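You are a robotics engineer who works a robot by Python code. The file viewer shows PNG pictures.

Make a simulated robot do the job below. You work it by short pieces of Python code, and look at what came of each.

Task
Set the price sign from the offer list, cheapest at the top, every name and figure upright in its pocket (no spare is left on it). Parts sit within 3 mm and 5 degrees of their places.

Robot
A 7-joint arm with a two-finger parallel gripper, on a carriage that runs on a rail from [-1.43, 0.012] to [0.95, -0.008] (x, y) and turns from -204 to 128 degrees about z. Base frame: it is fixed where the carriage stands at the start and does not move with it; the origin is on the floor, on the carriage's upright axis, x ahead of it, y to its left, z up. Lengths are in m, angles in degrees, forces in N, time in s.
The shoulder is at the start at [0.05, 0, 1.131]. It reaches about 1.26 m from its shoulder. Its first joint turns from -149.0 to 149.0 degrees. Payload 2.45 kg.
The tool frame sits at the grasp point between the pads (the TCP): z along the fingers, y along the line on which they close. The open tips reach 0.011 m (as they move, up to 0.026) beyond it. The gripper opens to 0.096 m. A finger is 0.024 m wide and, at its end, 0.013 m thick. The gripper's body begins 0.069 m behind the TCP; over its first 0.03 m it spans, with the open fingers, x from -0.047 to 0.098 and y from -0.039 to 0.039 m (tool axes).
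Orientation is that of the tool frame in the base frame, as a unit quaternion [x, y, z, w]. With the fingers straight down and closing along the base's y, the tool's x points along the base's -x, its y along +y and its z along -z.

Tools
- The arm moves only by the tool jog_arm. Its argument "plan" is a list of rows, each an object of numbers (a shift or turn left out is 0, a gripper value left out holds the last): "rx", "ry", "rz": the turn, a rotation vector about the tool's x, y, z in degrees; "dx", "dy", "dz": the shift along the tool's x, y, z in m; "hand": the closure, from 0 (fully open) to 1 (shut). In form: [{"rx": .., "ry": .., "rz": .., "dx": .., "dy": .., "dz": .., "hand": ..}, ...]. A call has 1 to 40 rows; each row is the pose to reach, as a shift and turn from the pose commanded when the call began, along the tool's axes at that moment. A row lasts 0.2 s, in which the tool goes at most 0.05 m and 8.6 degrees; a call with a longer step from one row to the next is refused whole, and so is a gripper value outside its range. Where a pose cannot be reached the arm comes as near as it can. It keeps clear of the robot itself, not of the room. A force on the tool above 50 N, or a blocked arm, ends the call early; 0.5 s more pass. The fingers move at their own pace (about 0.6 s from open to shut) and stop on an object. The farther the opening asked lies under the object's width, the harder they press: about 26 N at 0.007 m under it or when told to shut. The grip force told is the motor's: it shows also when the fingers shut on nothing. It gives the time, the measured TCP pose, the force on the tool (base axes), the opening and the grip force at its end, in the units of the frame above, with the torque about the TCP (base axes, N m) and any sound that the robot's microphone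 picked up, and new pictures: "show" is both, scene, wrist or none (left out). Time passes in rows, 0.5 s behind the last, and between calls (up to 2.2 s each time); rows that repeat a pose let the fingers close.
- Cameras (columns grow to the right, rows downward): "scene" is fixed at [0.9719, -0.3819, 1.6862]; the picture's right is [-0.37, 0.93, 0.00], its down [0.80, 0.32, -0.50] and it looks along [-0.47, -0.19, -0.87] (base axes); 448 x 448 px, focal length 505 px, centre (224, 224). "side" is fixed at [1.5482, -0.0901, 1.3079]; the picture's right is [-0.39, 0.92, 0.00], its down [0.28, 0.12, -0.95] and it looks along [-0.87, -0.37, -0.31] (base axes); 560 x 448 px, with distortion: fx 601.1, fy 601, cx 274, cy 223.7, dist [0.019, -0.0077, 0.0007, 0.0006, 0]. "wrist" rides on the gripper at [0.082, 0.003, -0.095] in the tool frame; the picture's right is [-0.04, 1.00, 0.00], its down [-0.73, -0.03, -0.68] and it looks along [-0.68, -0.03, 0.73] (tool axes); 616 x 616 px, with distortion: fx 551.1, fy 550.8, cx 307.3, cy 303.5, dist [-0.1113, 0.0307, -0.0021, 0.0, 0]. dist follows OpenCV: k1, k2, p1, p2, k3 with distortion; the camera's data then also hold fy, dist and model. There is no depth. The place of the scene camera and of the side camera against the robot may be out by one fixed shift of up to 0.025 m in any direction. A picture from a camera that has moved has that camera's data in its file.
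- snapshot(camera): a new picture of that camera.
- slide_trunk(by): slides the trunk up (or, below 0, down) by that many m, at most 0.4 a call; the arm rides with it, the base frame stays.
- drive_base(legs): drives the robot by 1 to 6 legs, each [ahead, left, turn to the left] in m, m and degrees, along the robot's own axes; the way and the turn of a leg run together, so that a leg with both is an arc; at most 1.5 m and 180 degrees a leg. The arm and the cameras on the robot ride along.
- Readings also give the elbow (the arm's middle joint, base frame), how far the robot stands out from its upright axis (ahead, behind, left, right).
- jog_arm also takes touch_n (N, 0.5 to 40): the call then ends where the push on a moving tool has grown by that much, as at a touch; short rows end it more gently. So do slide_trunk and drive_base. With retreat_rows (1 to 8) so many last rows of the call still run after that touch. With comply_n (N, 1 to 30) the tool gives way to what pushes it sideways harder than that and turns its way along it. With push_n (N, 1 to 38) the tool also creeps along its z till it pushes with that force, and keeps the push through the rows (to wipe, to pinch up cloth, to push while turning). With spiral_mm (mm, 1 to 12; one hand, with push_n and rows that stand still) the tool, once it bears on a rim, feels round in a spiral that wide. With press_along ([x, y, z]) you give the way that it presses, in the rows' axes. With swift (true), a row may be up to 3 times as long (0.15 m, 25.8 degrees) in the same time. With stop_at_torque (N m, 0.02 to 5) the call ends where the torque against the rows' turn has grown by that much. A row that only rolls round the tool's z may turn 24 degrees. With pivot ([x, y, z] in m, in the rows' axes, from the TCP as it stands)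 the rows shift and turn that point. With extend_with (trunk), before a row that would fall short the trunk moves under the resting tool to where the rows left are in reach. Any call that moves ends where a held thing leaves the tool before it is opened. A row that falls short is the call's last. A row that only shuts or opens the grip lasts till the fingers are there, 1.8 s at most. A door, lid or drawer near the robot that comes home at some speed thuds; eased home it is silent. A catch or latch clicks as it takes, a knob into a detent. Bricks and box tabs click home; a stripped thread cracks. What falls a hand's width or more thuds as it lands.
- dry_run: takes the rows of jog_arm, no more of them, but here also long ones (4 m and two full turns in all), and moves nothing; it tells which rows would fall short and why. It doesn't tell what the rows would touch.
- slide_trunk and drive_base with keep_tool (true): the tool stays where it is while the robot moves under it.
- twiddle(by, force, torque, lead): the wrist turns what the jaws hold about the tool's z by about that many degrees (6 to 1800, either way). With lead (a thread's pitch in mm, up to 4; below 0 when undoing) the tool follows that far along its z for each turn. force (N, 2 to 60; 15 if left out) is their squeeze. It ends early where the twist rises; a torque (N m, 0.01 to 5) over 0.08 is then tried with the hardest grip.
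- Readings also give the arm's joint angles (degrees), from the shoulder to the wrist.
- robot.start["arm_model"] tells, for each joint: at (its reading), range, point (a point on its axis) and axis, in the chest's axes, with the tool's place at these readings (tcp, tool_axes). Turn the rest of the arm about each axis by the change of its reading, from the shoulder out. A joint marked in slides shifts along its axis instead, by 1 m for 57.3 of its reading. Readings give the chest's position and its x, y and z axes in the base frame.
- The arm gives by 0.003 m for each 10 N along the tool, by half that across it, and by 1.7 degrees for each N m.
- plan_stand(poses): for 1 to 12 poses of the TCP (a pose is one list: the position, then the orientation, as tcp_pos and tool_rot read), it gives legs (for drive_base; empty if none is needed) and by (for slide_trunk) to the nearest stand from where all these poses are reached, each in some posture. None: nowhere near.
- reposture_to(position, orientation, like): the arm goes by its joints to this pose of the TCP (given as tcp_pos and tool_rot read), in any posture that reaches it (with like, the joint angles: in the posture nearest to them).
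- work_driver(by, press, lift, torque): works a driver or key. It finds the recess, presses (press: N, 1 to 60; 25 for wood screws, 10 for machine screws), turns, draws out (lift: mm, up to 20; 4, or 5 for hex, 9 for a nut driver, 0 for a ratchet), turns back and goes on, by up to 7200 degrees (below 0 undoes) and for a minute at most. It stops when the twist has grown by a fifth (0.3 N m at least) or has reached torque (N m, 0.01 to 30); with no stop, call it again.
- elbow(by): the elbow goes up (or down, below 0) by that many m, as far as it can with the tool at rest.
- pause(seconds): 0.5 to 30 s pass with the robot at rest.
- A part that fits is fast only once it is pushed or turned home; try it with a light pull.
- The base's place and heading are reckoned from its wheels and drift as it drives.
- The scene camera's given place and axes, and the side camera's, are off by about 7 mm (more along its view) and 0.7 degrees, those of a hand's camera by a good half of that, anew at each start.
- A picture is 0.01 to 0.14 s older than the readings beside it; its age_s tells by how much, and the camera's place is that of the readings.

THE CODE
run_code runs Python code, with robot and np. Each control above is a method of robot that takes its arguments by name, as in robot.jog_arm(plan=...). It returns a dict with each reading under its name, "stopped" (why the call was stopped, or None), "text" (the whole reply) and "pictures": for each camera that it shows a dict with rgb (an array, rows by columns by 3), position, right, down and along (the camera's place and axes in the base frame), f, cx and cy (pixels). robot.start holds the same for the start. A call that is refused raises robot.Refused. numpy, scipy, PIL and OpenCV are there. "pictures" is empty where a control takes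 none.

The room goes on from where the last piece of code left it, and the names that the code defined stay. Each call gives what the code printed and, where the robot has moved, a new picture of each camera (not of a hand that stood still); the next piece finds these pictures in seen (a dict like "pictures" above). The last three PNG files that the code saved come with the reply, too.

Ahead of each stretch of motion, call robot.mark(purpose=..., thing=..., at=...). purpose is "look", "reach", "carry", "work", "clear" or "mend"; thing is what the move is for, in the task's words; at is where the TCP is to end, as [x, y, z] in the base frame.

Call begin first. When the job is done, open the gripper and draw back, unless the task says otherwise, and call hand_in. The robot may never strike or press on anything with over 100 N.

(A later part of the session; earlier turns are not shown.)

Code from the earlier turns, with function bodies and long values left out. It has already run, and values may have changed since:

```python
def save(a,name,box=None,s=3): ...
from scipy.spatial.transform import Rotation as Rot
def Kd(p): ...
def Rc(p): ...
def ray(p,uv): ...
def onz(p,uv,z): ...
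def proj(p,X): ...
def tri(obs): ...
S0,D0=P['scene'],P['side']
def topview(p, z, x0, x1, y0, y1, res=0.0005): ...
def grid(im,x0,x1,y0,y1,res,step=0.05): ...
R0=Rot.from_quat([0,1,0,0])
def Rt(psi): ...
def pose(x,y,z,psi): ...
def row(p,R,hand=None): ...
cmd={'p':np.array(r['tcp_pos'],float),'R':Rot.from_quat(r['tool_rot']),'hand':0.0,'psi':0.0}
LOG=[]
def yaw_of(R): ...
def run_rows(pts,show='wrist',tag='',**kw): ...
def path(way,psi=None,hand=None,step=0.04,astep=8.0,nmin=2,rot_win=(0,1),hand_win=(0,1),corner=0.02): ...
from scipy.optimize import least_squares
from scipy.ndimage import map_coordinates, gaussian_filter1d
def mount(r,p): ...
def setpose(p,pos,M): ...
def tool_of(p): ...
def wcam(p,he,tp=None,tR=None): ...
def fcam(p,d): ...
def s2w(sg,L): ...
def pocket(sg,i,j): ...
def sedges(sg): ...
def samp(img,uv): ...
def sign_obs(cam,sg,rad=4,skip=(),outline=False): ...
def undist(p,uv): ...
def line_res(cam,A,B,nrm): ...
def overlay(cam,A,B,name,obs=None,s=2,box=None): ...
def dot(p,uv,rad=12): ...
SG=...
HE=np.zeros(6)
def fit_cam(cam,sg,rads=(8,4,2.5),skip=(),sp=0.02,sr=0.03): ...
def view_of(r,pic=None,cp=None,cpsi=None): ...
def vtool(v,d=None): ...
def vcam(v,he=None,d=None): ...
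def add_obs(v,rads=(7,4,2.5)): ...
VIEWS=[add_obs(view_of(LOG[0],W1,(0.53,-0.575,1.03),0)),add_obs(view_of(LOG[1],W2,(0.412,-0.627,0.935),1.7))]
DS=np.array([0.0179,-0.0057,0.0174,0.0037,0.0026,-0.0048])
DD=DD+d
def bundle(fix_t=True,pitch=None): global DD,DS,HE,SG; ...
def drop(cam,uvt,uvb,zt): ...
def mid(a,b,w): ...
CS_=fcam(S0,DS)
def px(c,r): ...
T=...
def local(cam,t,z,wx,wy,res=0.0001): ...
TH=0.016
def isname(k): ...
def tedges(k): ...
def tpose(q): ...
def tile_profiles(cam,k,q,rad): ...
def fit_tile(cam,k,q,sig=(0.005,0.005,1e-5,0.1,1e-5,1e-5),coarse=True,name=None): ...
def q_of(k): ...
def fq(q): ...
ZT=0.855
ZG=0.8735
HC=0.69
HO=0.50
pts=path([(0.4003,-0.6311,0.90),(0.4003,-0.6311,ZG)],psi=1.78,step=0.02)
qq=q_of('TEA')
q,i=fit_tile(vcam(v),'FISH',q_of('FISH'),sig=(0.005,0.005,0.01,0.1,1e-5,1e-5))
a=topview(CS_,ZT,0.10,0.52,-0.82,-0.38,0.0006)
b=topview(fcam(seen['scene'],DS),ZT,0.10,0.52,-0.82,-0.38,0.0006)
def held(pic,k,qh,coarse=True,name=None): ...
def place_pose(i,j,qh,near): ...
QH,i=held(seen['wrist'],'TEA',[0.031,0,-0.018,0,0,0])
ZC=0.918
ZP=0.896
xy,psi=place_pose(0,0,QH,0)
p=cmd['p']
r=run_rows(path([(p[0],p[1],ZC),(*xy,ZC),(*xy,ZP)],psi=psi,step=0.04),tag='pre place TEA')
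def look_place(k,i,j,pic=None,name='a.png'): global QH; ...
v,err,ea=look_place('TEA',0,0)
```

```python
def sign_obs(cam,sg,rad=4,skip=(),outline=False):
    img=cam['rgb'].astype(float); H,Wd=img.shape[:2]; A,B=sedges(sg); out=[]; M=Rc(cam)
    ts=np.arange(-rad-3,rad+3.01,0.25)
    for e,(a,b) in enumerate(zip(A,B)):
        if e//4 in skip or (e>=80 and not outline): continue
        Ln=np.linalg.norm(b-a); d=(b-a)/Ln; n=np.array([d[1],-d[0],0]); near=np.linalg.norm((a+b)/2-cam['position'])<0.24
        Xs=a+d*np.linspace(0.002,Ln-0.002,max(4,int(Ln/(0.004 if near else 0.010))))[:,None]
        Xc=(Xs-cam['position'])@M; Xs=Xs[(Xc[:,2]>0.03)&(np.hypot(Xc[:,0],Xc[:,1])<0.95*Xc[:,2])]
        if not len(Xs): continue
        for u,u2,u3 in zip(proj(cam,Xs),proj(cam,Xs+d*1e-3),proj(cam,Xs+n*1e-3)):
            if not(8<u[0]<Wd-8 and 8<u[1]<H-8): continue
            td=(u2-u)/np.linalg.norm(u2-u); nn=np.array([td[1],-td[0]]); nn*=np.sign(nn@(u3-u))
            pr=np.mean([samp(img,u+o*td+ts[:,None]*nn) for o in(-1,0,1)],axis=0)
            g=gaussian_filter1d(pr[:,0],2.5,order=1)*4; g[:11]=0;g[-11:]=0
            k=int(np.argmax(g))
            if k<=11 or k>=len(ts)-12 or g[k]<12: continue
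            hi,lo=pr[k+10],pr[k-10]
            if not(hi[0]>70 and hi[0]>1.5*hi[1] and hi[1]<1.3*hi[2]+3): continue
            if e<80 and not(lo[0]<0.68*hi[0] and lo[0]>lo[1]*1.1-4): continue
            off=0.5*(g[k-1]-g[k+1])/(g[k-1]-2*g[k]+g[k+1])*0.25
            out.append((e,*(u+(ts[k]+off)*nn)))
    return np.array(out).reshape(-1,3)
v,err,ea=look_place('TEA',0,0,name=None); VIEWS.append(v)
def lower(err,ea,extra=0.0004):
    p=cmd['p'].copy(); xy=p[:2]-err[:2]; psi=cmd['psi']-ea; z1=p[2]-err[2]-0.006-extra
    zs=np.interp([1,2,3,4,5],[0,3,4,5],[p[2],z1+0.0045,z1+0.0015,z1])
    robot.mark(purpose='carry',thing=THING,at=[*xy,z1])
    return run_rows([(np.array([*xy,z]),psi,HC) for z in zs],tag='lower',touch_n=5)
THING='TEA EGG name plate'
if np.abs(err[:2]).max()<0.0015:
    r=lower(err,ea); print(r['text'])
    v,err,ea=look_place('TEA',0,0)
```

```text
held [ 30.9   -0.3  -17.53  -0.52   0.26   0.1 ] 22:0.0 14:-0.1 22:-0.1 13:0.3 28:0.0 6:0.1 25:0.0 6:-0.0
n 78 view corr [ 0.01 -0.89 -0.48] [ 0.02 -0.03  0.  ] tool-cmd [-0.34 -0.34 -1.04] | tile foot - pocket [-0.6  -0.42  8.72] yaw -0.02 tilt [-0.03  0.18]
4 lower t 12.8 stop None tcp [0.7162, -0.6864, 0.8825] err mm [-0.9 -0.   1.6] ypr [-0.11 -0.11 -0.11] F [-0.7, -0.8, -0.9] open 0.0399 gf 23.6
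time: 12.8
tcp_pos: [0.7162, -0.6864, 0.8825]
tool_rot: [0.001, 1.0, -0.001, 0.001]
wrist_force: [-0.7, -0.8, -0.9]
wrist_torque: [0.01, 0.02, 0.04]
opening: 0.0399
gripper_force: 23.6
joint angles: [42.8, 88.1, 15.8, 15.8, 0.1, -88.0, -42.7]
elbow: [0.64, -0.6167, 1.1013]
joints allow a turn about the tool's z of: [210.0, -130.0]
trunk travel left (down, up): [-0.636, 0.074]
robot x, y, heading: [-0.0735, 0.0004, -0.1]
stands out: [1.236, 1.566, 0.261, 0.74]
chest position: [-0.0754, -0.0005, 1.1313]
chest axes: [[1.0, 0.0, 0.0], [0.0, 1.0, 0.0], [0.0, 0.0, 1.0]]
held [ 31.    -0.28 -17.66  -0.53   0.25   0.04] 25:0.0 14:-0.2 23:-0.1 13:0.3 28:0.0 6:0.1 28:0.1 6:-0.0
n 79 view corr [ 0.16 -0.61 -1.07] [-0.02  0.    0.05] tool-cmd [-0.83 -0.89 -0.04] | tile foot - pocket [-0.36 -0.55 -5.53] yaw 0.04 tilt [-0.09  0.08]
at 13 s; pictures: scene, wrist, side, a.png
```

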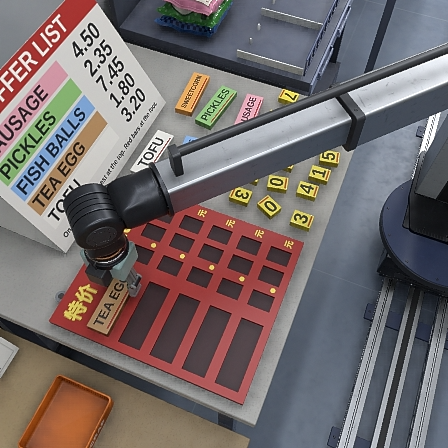

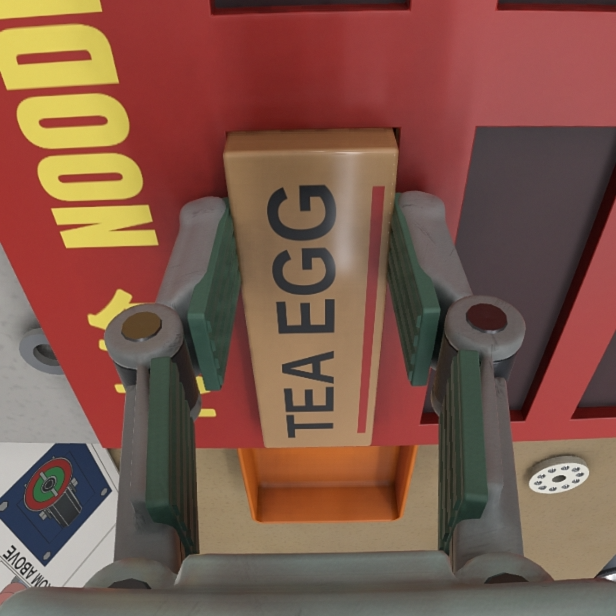

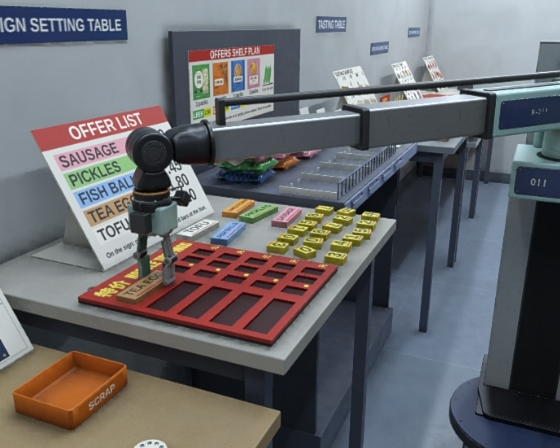

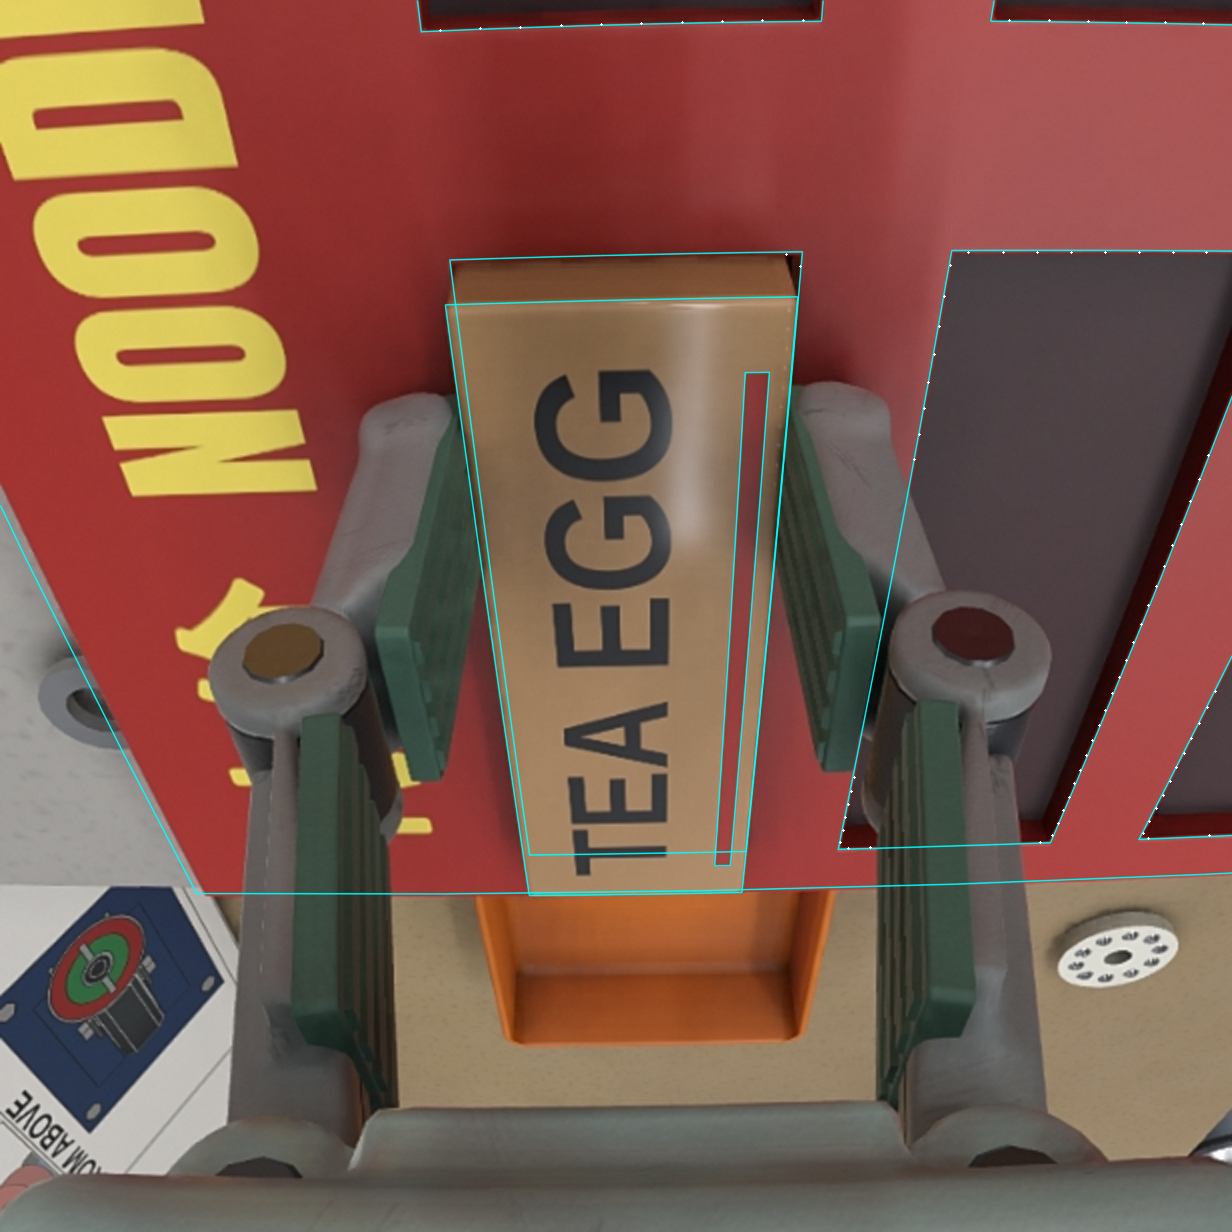

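```python
VIEWS.append(v); bundle(pitch=0.060)
ZT=0.8555; ZA=0.908; HR=0.51
NAMES={'TEA':'TEA EGG name plate','PICK':'PICKLES name plate','TOFU':'TOFU name plate','SAUS':'SAUSAGE name plate','FISH':'FISH BALLS name plate'}
def thing(k): return NAMES.get(k,'figure %s tile'%k[0])
def release(dz=0.0008):
    p=cmd['p'].copy(); ps=cmd['psi']; p[2]-=dz
    robot.mark(purpose='clear',thing=THING,at=[p[0],p[1],0.905])
    pts=([(p,ps,HC)] if dz>0 else [])+[(p,ps,HR),(p+[0,0,0.004],ps,HR),(np.array([p[0],p[1],0.905]),ps,HR)]
    return run_rows(pts,tag='release')
def grasp_xy(k,psi,off):
    return np.array(T[k][:2])-off*np.array([np.cos(np.radians(psi)),np.sin(np.radians(psi))])
def approach(k,turn=0,off=0,hand=HO):
    global THING
    THING=thing(k); psi=T[k][2]+turn; xy=grasp_xy(k,psi,off); p=cmd['p']
    robot.mark(purpose='reach',thing=THING,at=[*xy,ZG])
    u=(xy-p[:2])
    return run_rows(path([(*(p[:2]+0.15*u),0.925),(*(p[:2]+0.85*u),0.925),(*xy,ZA)],psi=psi,hand=hand,step=0.046,corner=0.04),tag='pre '+k)
def look_tile(k,name='a.png',vis=False,pic=None,r=None):
    r=r or LOG[-1]; v=view_of(r,pic)
    q,i=fit_tile(vcam(v),k,q_of(k),sig=(0.005,0.005,0.0005,0.1,1e-5,1e-5),name=name)
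    print(k,fq(q),i,'moved by',np.round((q[:2]-T[k][:2])*1e3,1),round(np.degrees(q[3])-T[k][2],1)); return q
def check_placed(k,i,j,r,name=None):
    v=add_obs(view_of(r)); A,B=sedges(SG); e=v['ob'][:,0].astype(int)
    def f(d):
        R=(line_res(vcam(v,None,d),A[e],B[e],v['nr'])+0.38)/0.4
        return np.r_[np.sign(R)*np.sqrt(np.log(1+R*R)),d[:3]/0.001,d[3:]/0.003]
    v['d']=least_squares(f,np.zeros(6),x_scale=1e-3).x; c=s2w(SG,pocket(SG,i,j)[0])[0]
    q,inf=fit_tile(vcam(v),k,[c[0],c[1],c[2]+0.010,SG[3],0,0],sig=(0.005,0.005,0.004,0.1,0.05,0.05),name=name)
    print('placed',k,fq(q-[*c,SG[3],0,0]),inf,len(e)); return q-[*c,SG[3],0,0]
r=release(); q=check_placed('TEA',0,0,r,'b.png')
r=approach('PICK',off=0.012); q=look_tile('PICK')
```

```text
SG [ 593.92 -564.9   853.21   -8.48   60.    155.01   51.98  -43.97  121.91   31.87   41.94] yaw -0.486099677364007
HE [ 3.  -1.4  0. ] [-0.1047  0.1975 -0.4362]
[ 0.013  -0.0016  0.016   0.0036  0.0031  0.0051] [ 0.0066 -0.0055 -0.0038  0.0091 -0.0069  0.0027] bias [-0.12   -0.2371 -0.3049] med 0.05846003632794654
[ 0.531 -0.575  1.029] [-0.12  0.06  0.35] [0.01 0.02 0.13]
[ 0.412 -0.628  0.935] [-0.22  0.19  0.35] [ 0.02  0.   -0.11]
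[ 0.716 -0.686  0.895] [ 0.21 -0.25 -0.17] [ 0.04 -0.02  0.  ]
[ 0.716 -0.687  0.882] [ 0.13 -0.01 -0.52] [-0.06  0.01  0.02]
5 release t 14.4 stop None tcp [0.7171, -0.6872, 0.9028] err mm [-0.  -0.8 -2.2] ypr [-0.11 -0.23 -0.11] F [0.4, 0.9, 0.5] open 0.0475 gf 0.1
placed TEA [-0.41 -0.55  9.82  0.    0.43 -0.21] 28:0.0 14:-0.1 28:-0.2 14:0.2 28:-0.0 6:0.1 28:0.0 6:0.0 66
6 pre PICK t 18.2 stop None tcp [0.2343, -0.6943, 0.9087] err mm [ 0.4 -0.8  0.7] ypr [-9.18 -0.01  0.11] F [-0.2, 0.3, -0.1] open 0.0475 gf 0.0
PICK [ 245.34 -697.35  856.03   -8.31    0.     -0.  ] 28:-0.2 14:-0.0 28:-0.1 13:0.1 28:0.0 6:0.6 28:-0.0 6:0.1 moved by [-0.5 -2. ] 0.7
at 18 s; pictures: scene, wrist, side, b.png, a.png
```

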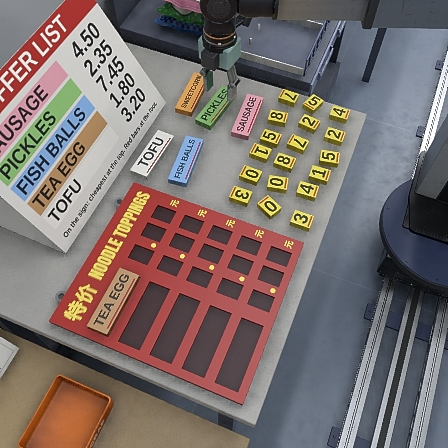

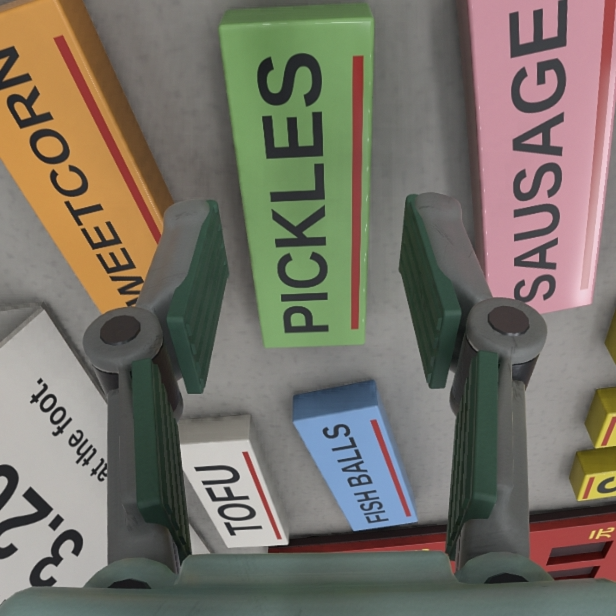

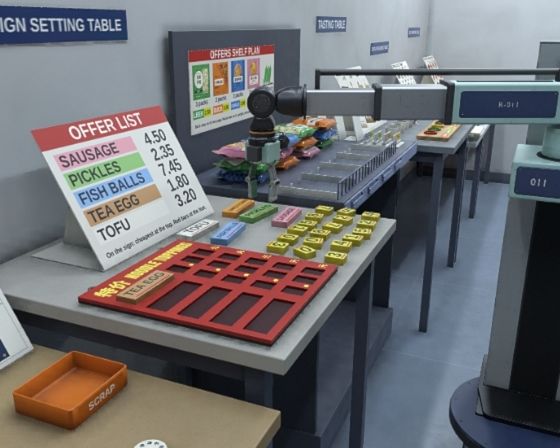

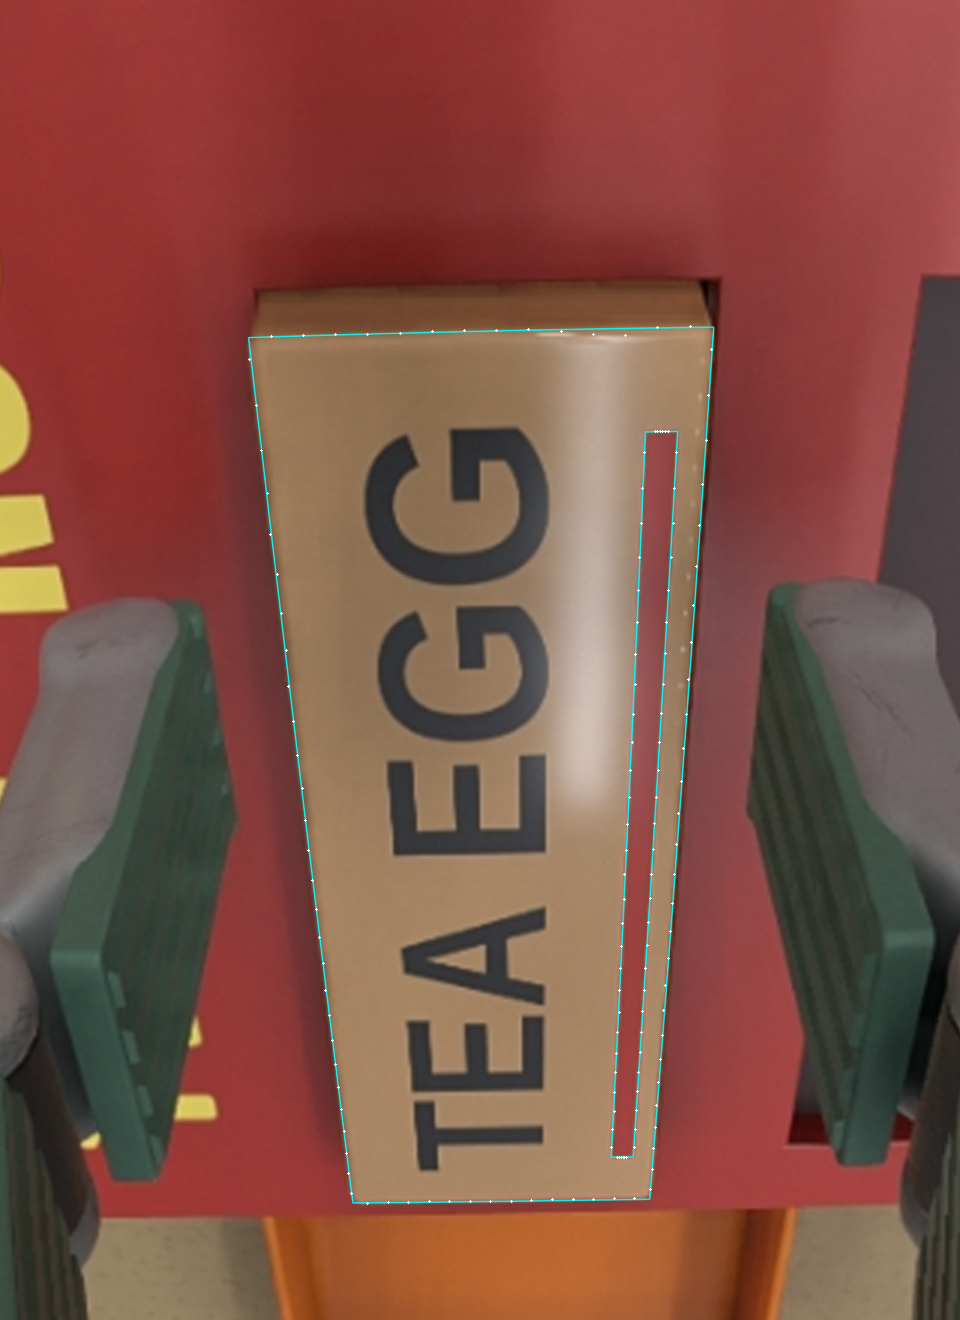

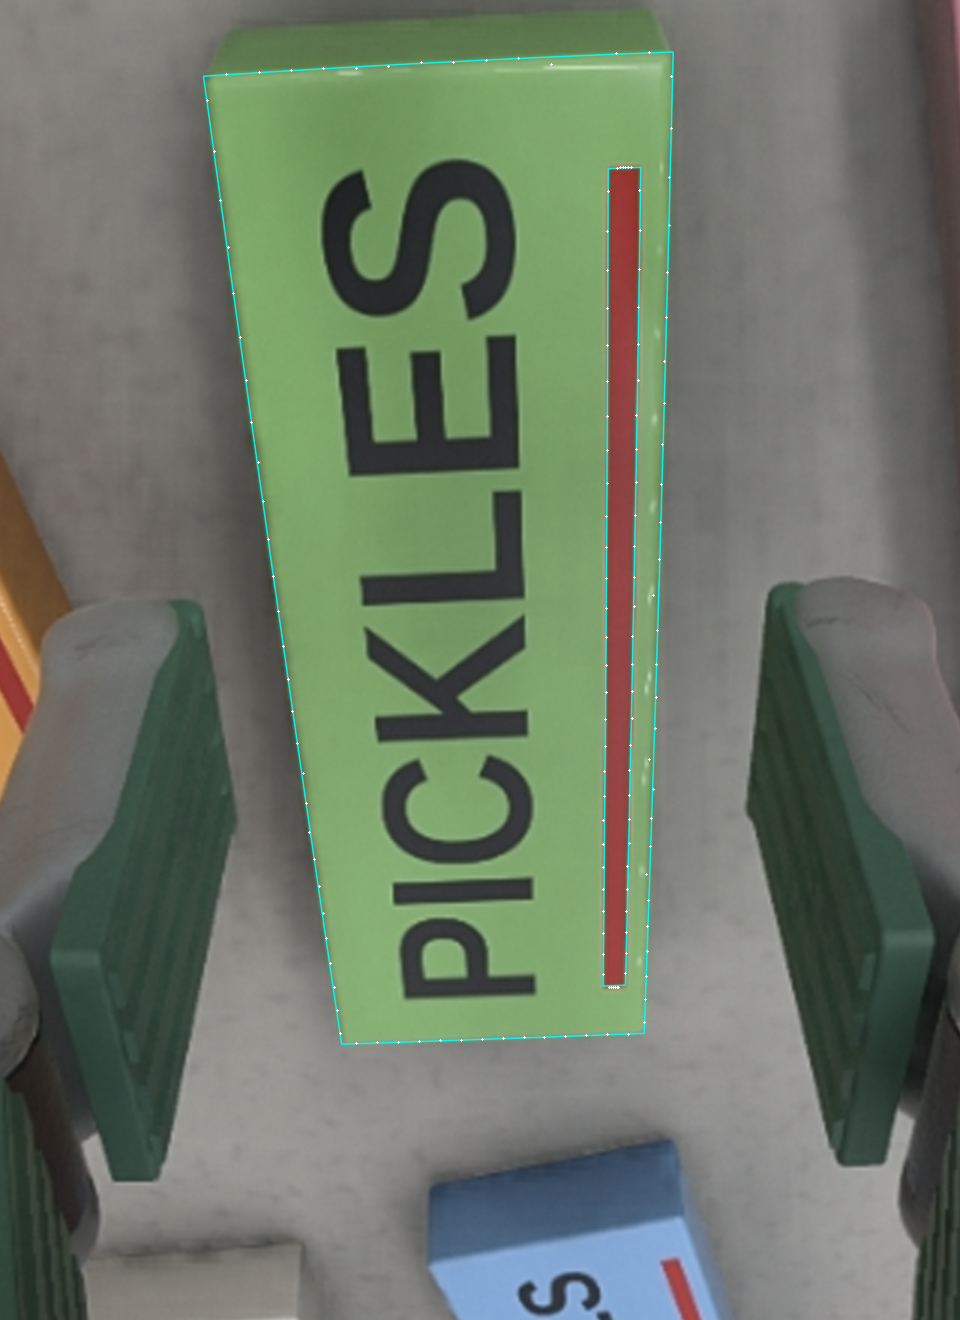

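```python
def grasp(k,q,turn=0,off=0):
    global QH
    T[k]=[q[0],q[1],np.degrees(q[3])]; psi=T[k][2]+turn+0.3; xy=grasp_xy(k,psi,off); h=cmd['hand']
    robot.mark(purpose='reach',thing=THING,at=[*xy,ZG])
    z0=cmd['p'][2]
    r=run_rows([(np.array([*xy,z]),psi,h) for z in (z0-0.010,ZG+0.012,ZG+0.004,ZG)],tag='down '+k)
    qh=[off,0,ZT-ZG,np.radians(-turn),0,0]
    q1,i=held(r['pictures']['wrist'],k,qh); print('between fingers',fq(q1),i)
    if r['stopped'] or r['wrist_force'][2]>4 or abs(q1[0]-off)>0.004 or abs(q1[1])>0.0035 or i.count('-  ')+i.split().count('-')>3: print('NOT GRIPPED'); return False
    r=run_rows([(cmd['p'],psi,HC)],tag='grip '+k)
    QH,i=held(r['pictures']['wrist'],k,qh); print('held',fq(QH),i)
    return 0.036<r['opening']<0.0415 and abs(QH[0]-off)<0.004
ZG=0.874
ok=grasp('PICK',q,off=0.012); print(ok)
```

```text
7 down PICK t 19.5 stop None tcp [0.2334, -0.6957, 0.8741] err mm [-0.1 -0.   0.1] ypr [-8.14  0.11  0.12] F [-0.3, 0.6, 1.3] open 0.0475 gf 0.2
between fingers [ 11.36  -0.57 -17.83  -0.19   0.32  -0.37] 28:-0.0 14:-0.2 24:-0.2 14:-0.2 28:0.0 6:0.2 23:0.0 6:0.0
8 grip PICK t 20.0 stop None tcp [0.2334, -0.6956, 0.874] err mm [-0.1  0.1  0. ] ypr [-8.14  0.11  0.12] F [0.2, 0.4, 0.0] open 0.0401 gf 23.5
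held [ 12.23   0.19 -17.47  -0.21   0.01   0.2 ] 24:0.2 14:-0.2 21:-0.0 5:-0.8 28:0.0 6:0.1 23:0.1 -
True
at 20 s; pictures: scene, wrist, side
```

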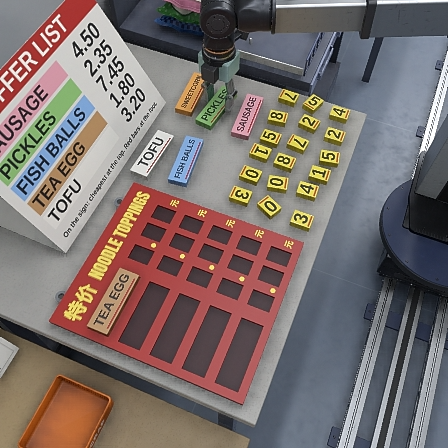

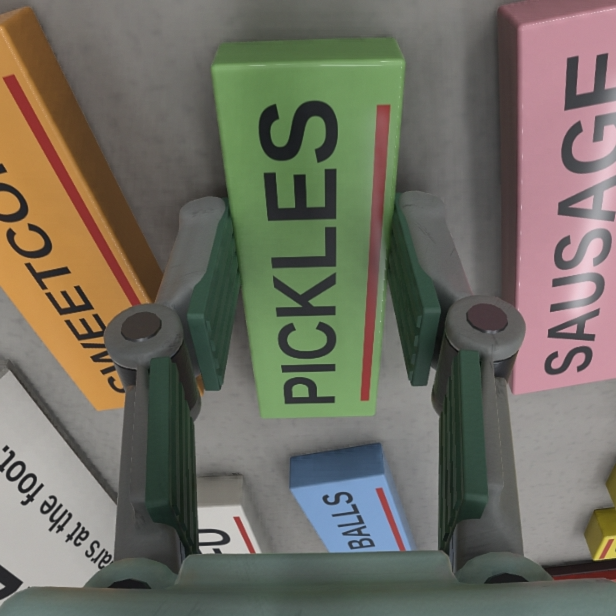

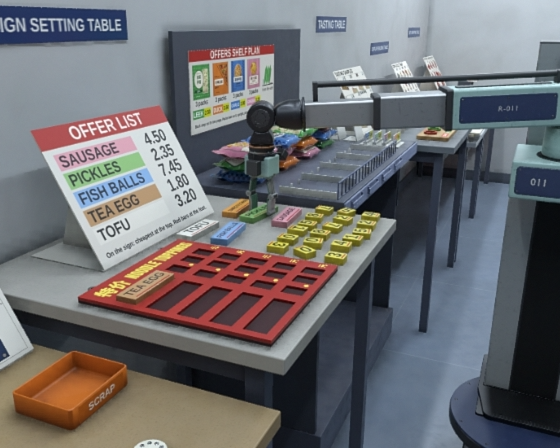

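```python
def carry(k,i,j,near=0,zc=ZC,via=None,**kw):
    xy,psi=place_pose(i,j,QH,near); p=cmd['p']
    robot.mark(purpose='carry',thing=THING,at=[*xy,0.881])
    big=abs(psi-cmd['psi'])>60
    return run_rows(path([(p[0],p[1],zc)]+(via or [])+[(*xy,zc),(*xy,ZP)],psi=psi,step=0.045,astep=8.5,nmin=10,rot_win=(0.17,0.88) if big else (0.2,0.8)),tag='pre place '+k,**kw)
r=carry('PICK',1,0); v,err,ea=look_place('PICK',1,0)
```

```text
9 pre place PICK t 24.4 stop None tcp [0.7356, -0.6266, 0.896] err mm [-0.6 -0.3  0. ] ypr [-0.69  0.11  0.12] F [1.1, 0.3, -0.8] open 0.0401 gf 23.6
held [ 11.09   0.12 -17.01  -0.24   0.13  -0.17] 24:0.1 14:-0.1 23:-0.1 14:0.2 27:-0.0 6:0.1 23:-0.0 6:-0.0
n 78 view corr [-0.53 -0.03  0.12] [-0.12 -0.03  0.06] tool-cmd [-0.98 -0.62 -0.57] | tile foot - pocket [-2.06 -0.75  9.21] yaw -0.31 tilt [-0.09  0.06]
at 24 s; pictures: scene, wrist, side, a.png
```

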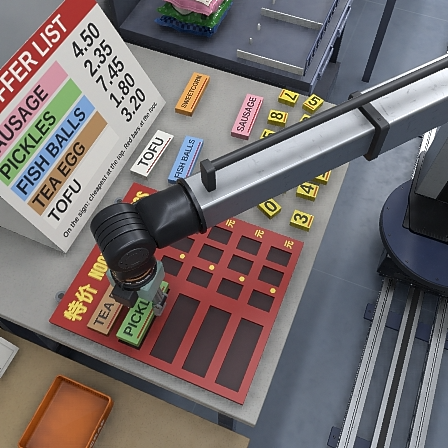

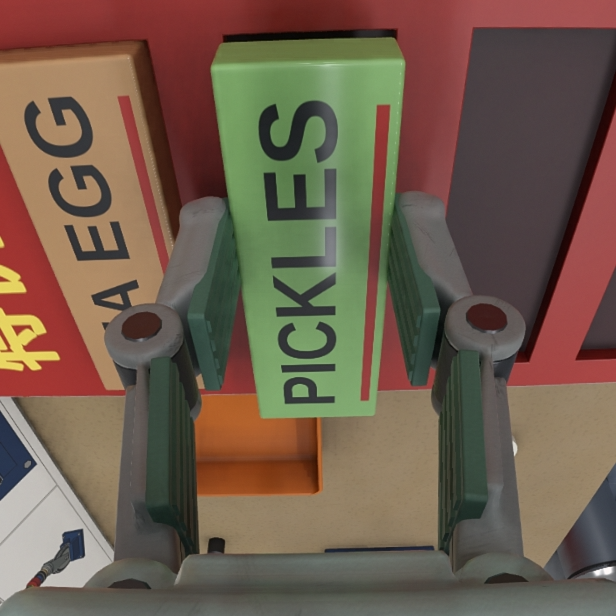

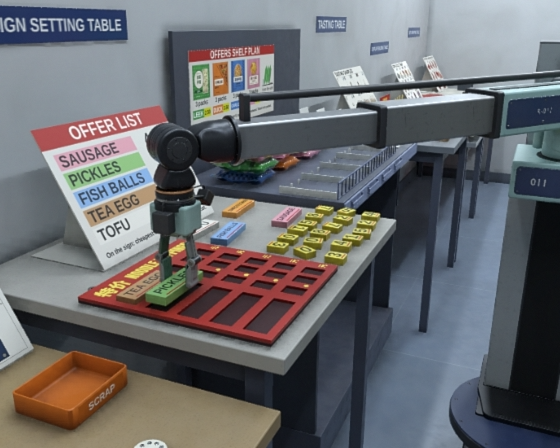

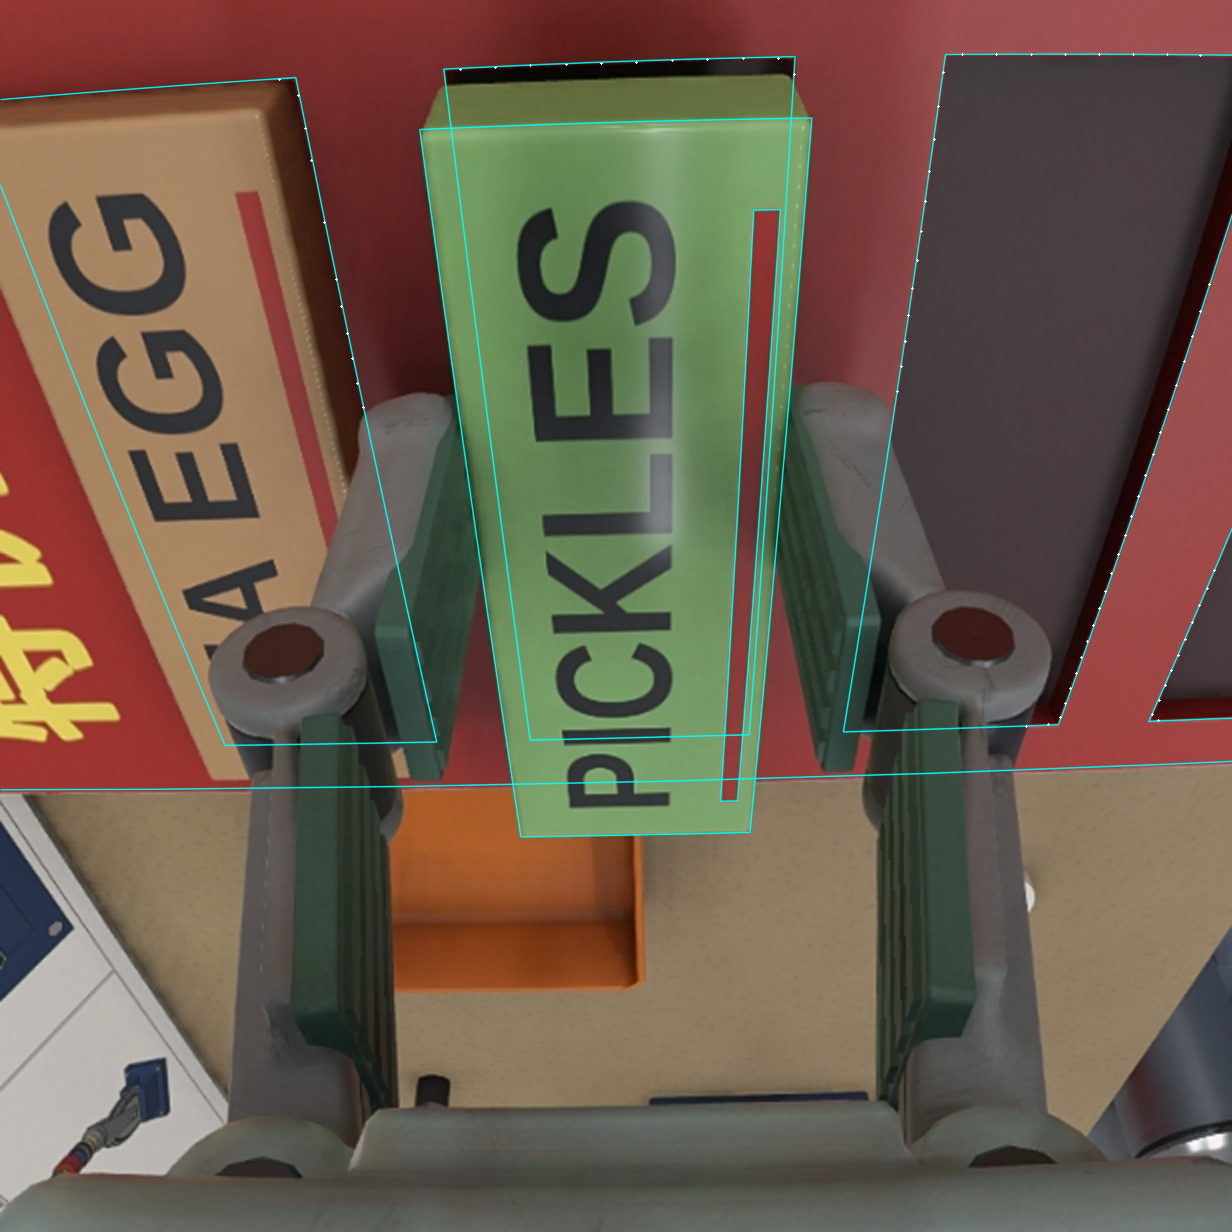

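```python
VIEWS.append(v)
def held(pic,k,qh,coarse=True,name=None):
    c=wcam(pic,HE,np.zeros(3),R0); sg=(0.005,0.005,0.001,0.1,0.007,0.015)
    q,i=fit_tile(c,k,qh,sig=sg); q[4:]*=0.5
    return fit_tile(c,k,q,sig=sg,name=name)
r=lower(err,ea,extra=0.001); v,err,ea=look_place('PICK',1,0)
```

```text
10 lower t 25.8 stop None tcp [0.7381, -0.6265, 0.8816] err mm [-0.2 -0.9  1.8] ypr [-0.11  0.11  0.11] F [0.0, -0.1, 1.4] open 0.0401 gf 22.8
held [ 11.14   0.13 -17.09  -0.24   0.13  -0.21] 28:0.0 14:-0.2 25:-0.1 14:0.3 28:-0.0 6:0.2 28:-0.0 6:0.0
n 77 view corr [-0.19  0.36 -0.34] [-0.06  0.03  0.03] tool-cmd [-0.53 -0.37  0.89] | tile foot - pocket [ 0.46  0.38 -5.64] yaw 0.18 tilt [-0.04  0.09]
at 26 s; pictures: scene, wrist, side, a.png
```

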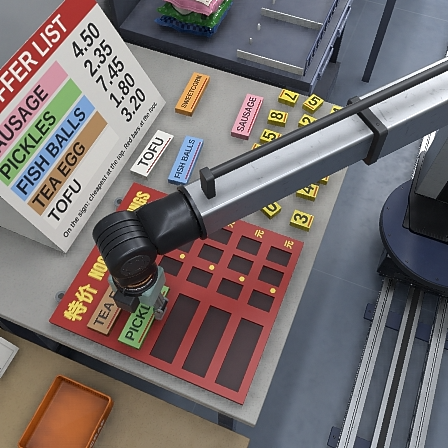

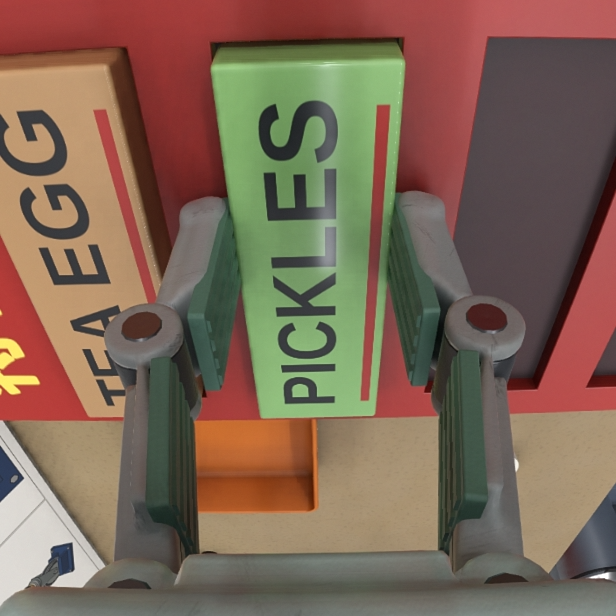

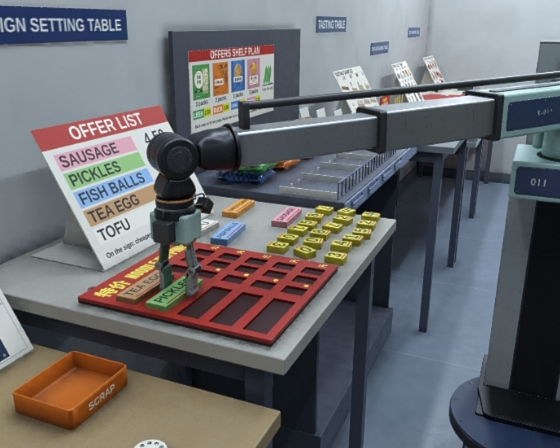

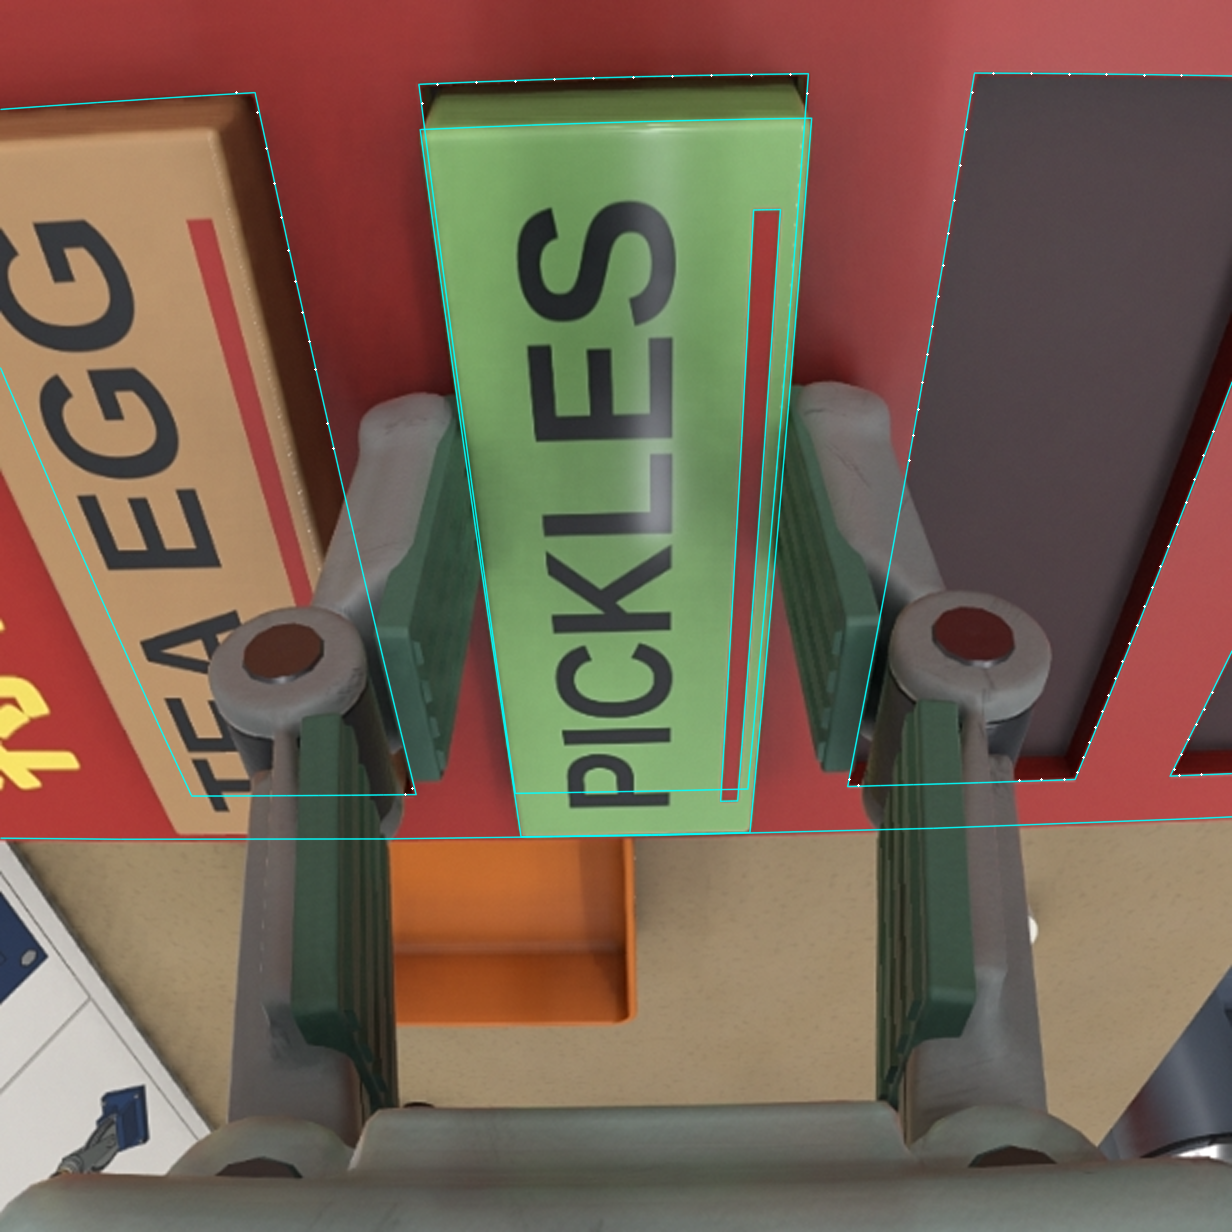

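```python
VIEWS.append(v)
r=release(0); q=check_placed('PICK',1,0,r)
c=vcam(view_of(LOG[6])); print(onz(c,[(43,309),(84,367),(205,552)],0.840))
CS_=fcam(S0,DS);CD_=fcam(D0,DD)
print(onz(CS_,np.array([(414,257),(164,632)])/2.5-.5,0.840))
print(tri([(CS_,np.array((240,7))/2.5-.5),(CD_,np.array((441,92))/3+[20,90]-.5)]))
print(T['TOFU'])
```

```text
11 release t 27.5 stop None tcp [0.7382, -0.6262, 0.9056] err mm [-0.1 -0.6  0.6] ypr [-0.11  0.11  0.11] F [-0.1, 0.4, 0.2] open 0.0472 gf 0.1
placed PICK [ 0.45  0.36 10.43  0.21  0.28 -0.09] 28:-0.0 14:-0.1 28:-0.0 12:-0.1 28:-0.1 6:0.1 28:-0.0 6:0.0 84
[[ 0.2778 -0.8155  0.84  ]
 [ 0.3151 -0.8152  0.84  ]
 [ 0.5208 -0.8256  0.84  ]]
[[ 0.2695 -0.814   0.84  ]
 [ 0.6906 -0.8254  0.84  ]]
(array([ 0.2729, -0.9381,  1.068 ]), [np.float64(0.00031597254271930236), np.float64(0.0003159725427192627)])
[0.42100000000000004, -0.7701999999999999, -3]
at 28 s; pictures: scene, wrist, side
```

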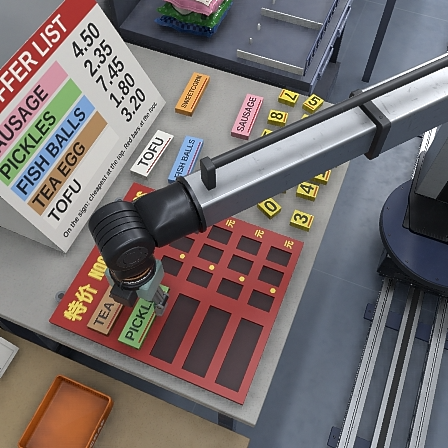

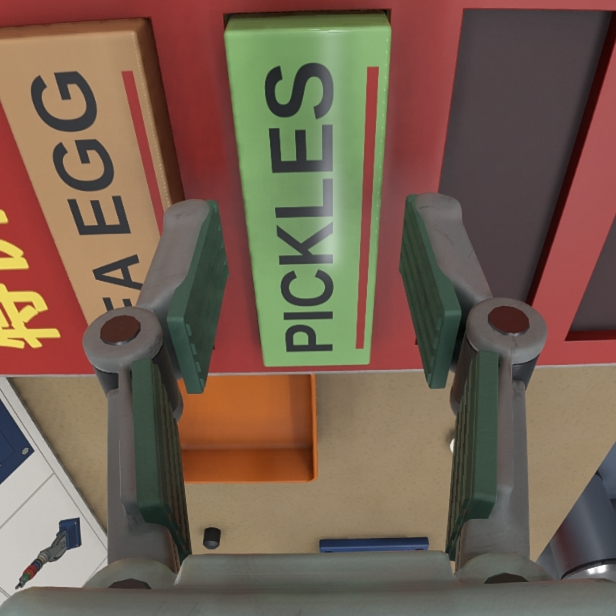

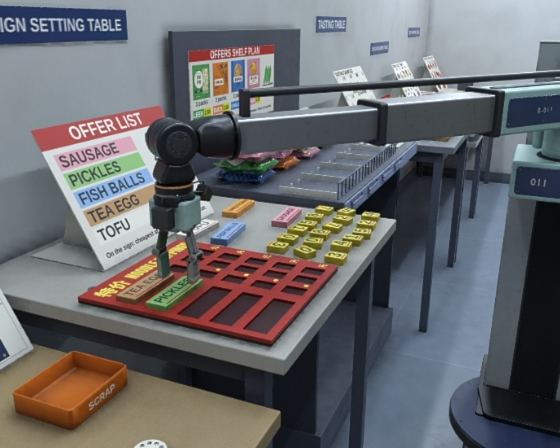

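```python
def tile_ok(k,q): return np.abs(q[:2]-T[k][:2]).max()<0.0045 and abs(np.degrees(q[3])-T[k][2])<5
r=approach('TOFU',off=0.012); q=look_tile('TOFU',name='b.png')
if not r['stopped'] and tile_ok('TOFU',q) and grasp('TOFU',q,off=0.012):
    r=carry('TOFU',2,0); v,err,ea=look_place('TOFU',2,0)
```

```text
12 pre TOFU t 30.4 stop None tcp [0.409, -0.7692, 0.9067] err mm [-0.   0.4 -1.3] ypr [-3.09 -0.12  0.23] F [-0.3, -1.1, -0.3] open 0.0472 gf 0.1
TOFU [ 419.88 -771.17  855.46   -3.4     0.     -0.  ] 28:-0.0 14:-0.3 28:-0.1 13:0.0 28:-0.0 6:0.3 28:-0.0 6:0.0 moved by [-1.1 -1. ] -0.4
13 down TOFU t 31.6 stop None tcp [0.4081, -0.7702, 0.8735] err mm [ 0.2  0.3 -0.5] ypr [-3.09 -0.01  0.23] F [0.1, 0.0, 0.9] open 0.0472 gf 0.0
between fingers [ 12.81   0.07 -18.04  -0.37   0.14  -0.03] 28:-0.1 14:-0.0 24:-0.1 14:0.2 14:-0.0 6:0.1 15:-0.0 6:-0.0
14 grip TOFU t 32.2 stop None tcp [0.4081, -0.7703, 0.8734] err mm [ 0.2  0.2 -0.6] ypr [-3.09 -0.12  0.23] F [-0.8, -0.5, 0.0] open 0.0402 gf 23.5
held [ 12.83   0.1  -17.43  -0.25   0.15   0.03] 28:-0.1 14:-0.1 21:-0.2 14:0.2 16:-0.0 6:0.1 18:0.0 6:0.0
15 pre place TOFU t 35.7 stop None tcp [0.7349, -0.5651, 0.8964] err mm [-1.2  1.2  0.4] ypr [-0.34 -0.    0.11] F [0.7, -0.1, 0.1] open 0.0402 gf 23.4
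held [ 12.77   0.11 -17.33  -0.24   0.15   0.1 ] 28:0.0 14:-0.1 27:-0.0 14:0.4 25:-0.0 6:0.1 24:-0.0 6:-0.1
n 98 view corr [-0.34 -0.17 -0.72] [0.06 0.06 0.05] tool-cmd [-1.29  0.83 -0.01] | tile foot - pocket [-1.39  0.89  9.45] yaw -0.03 tilt [0.15 0.25]
at 36 s; pictures: scene, wrist, side, b.png, a.png
```

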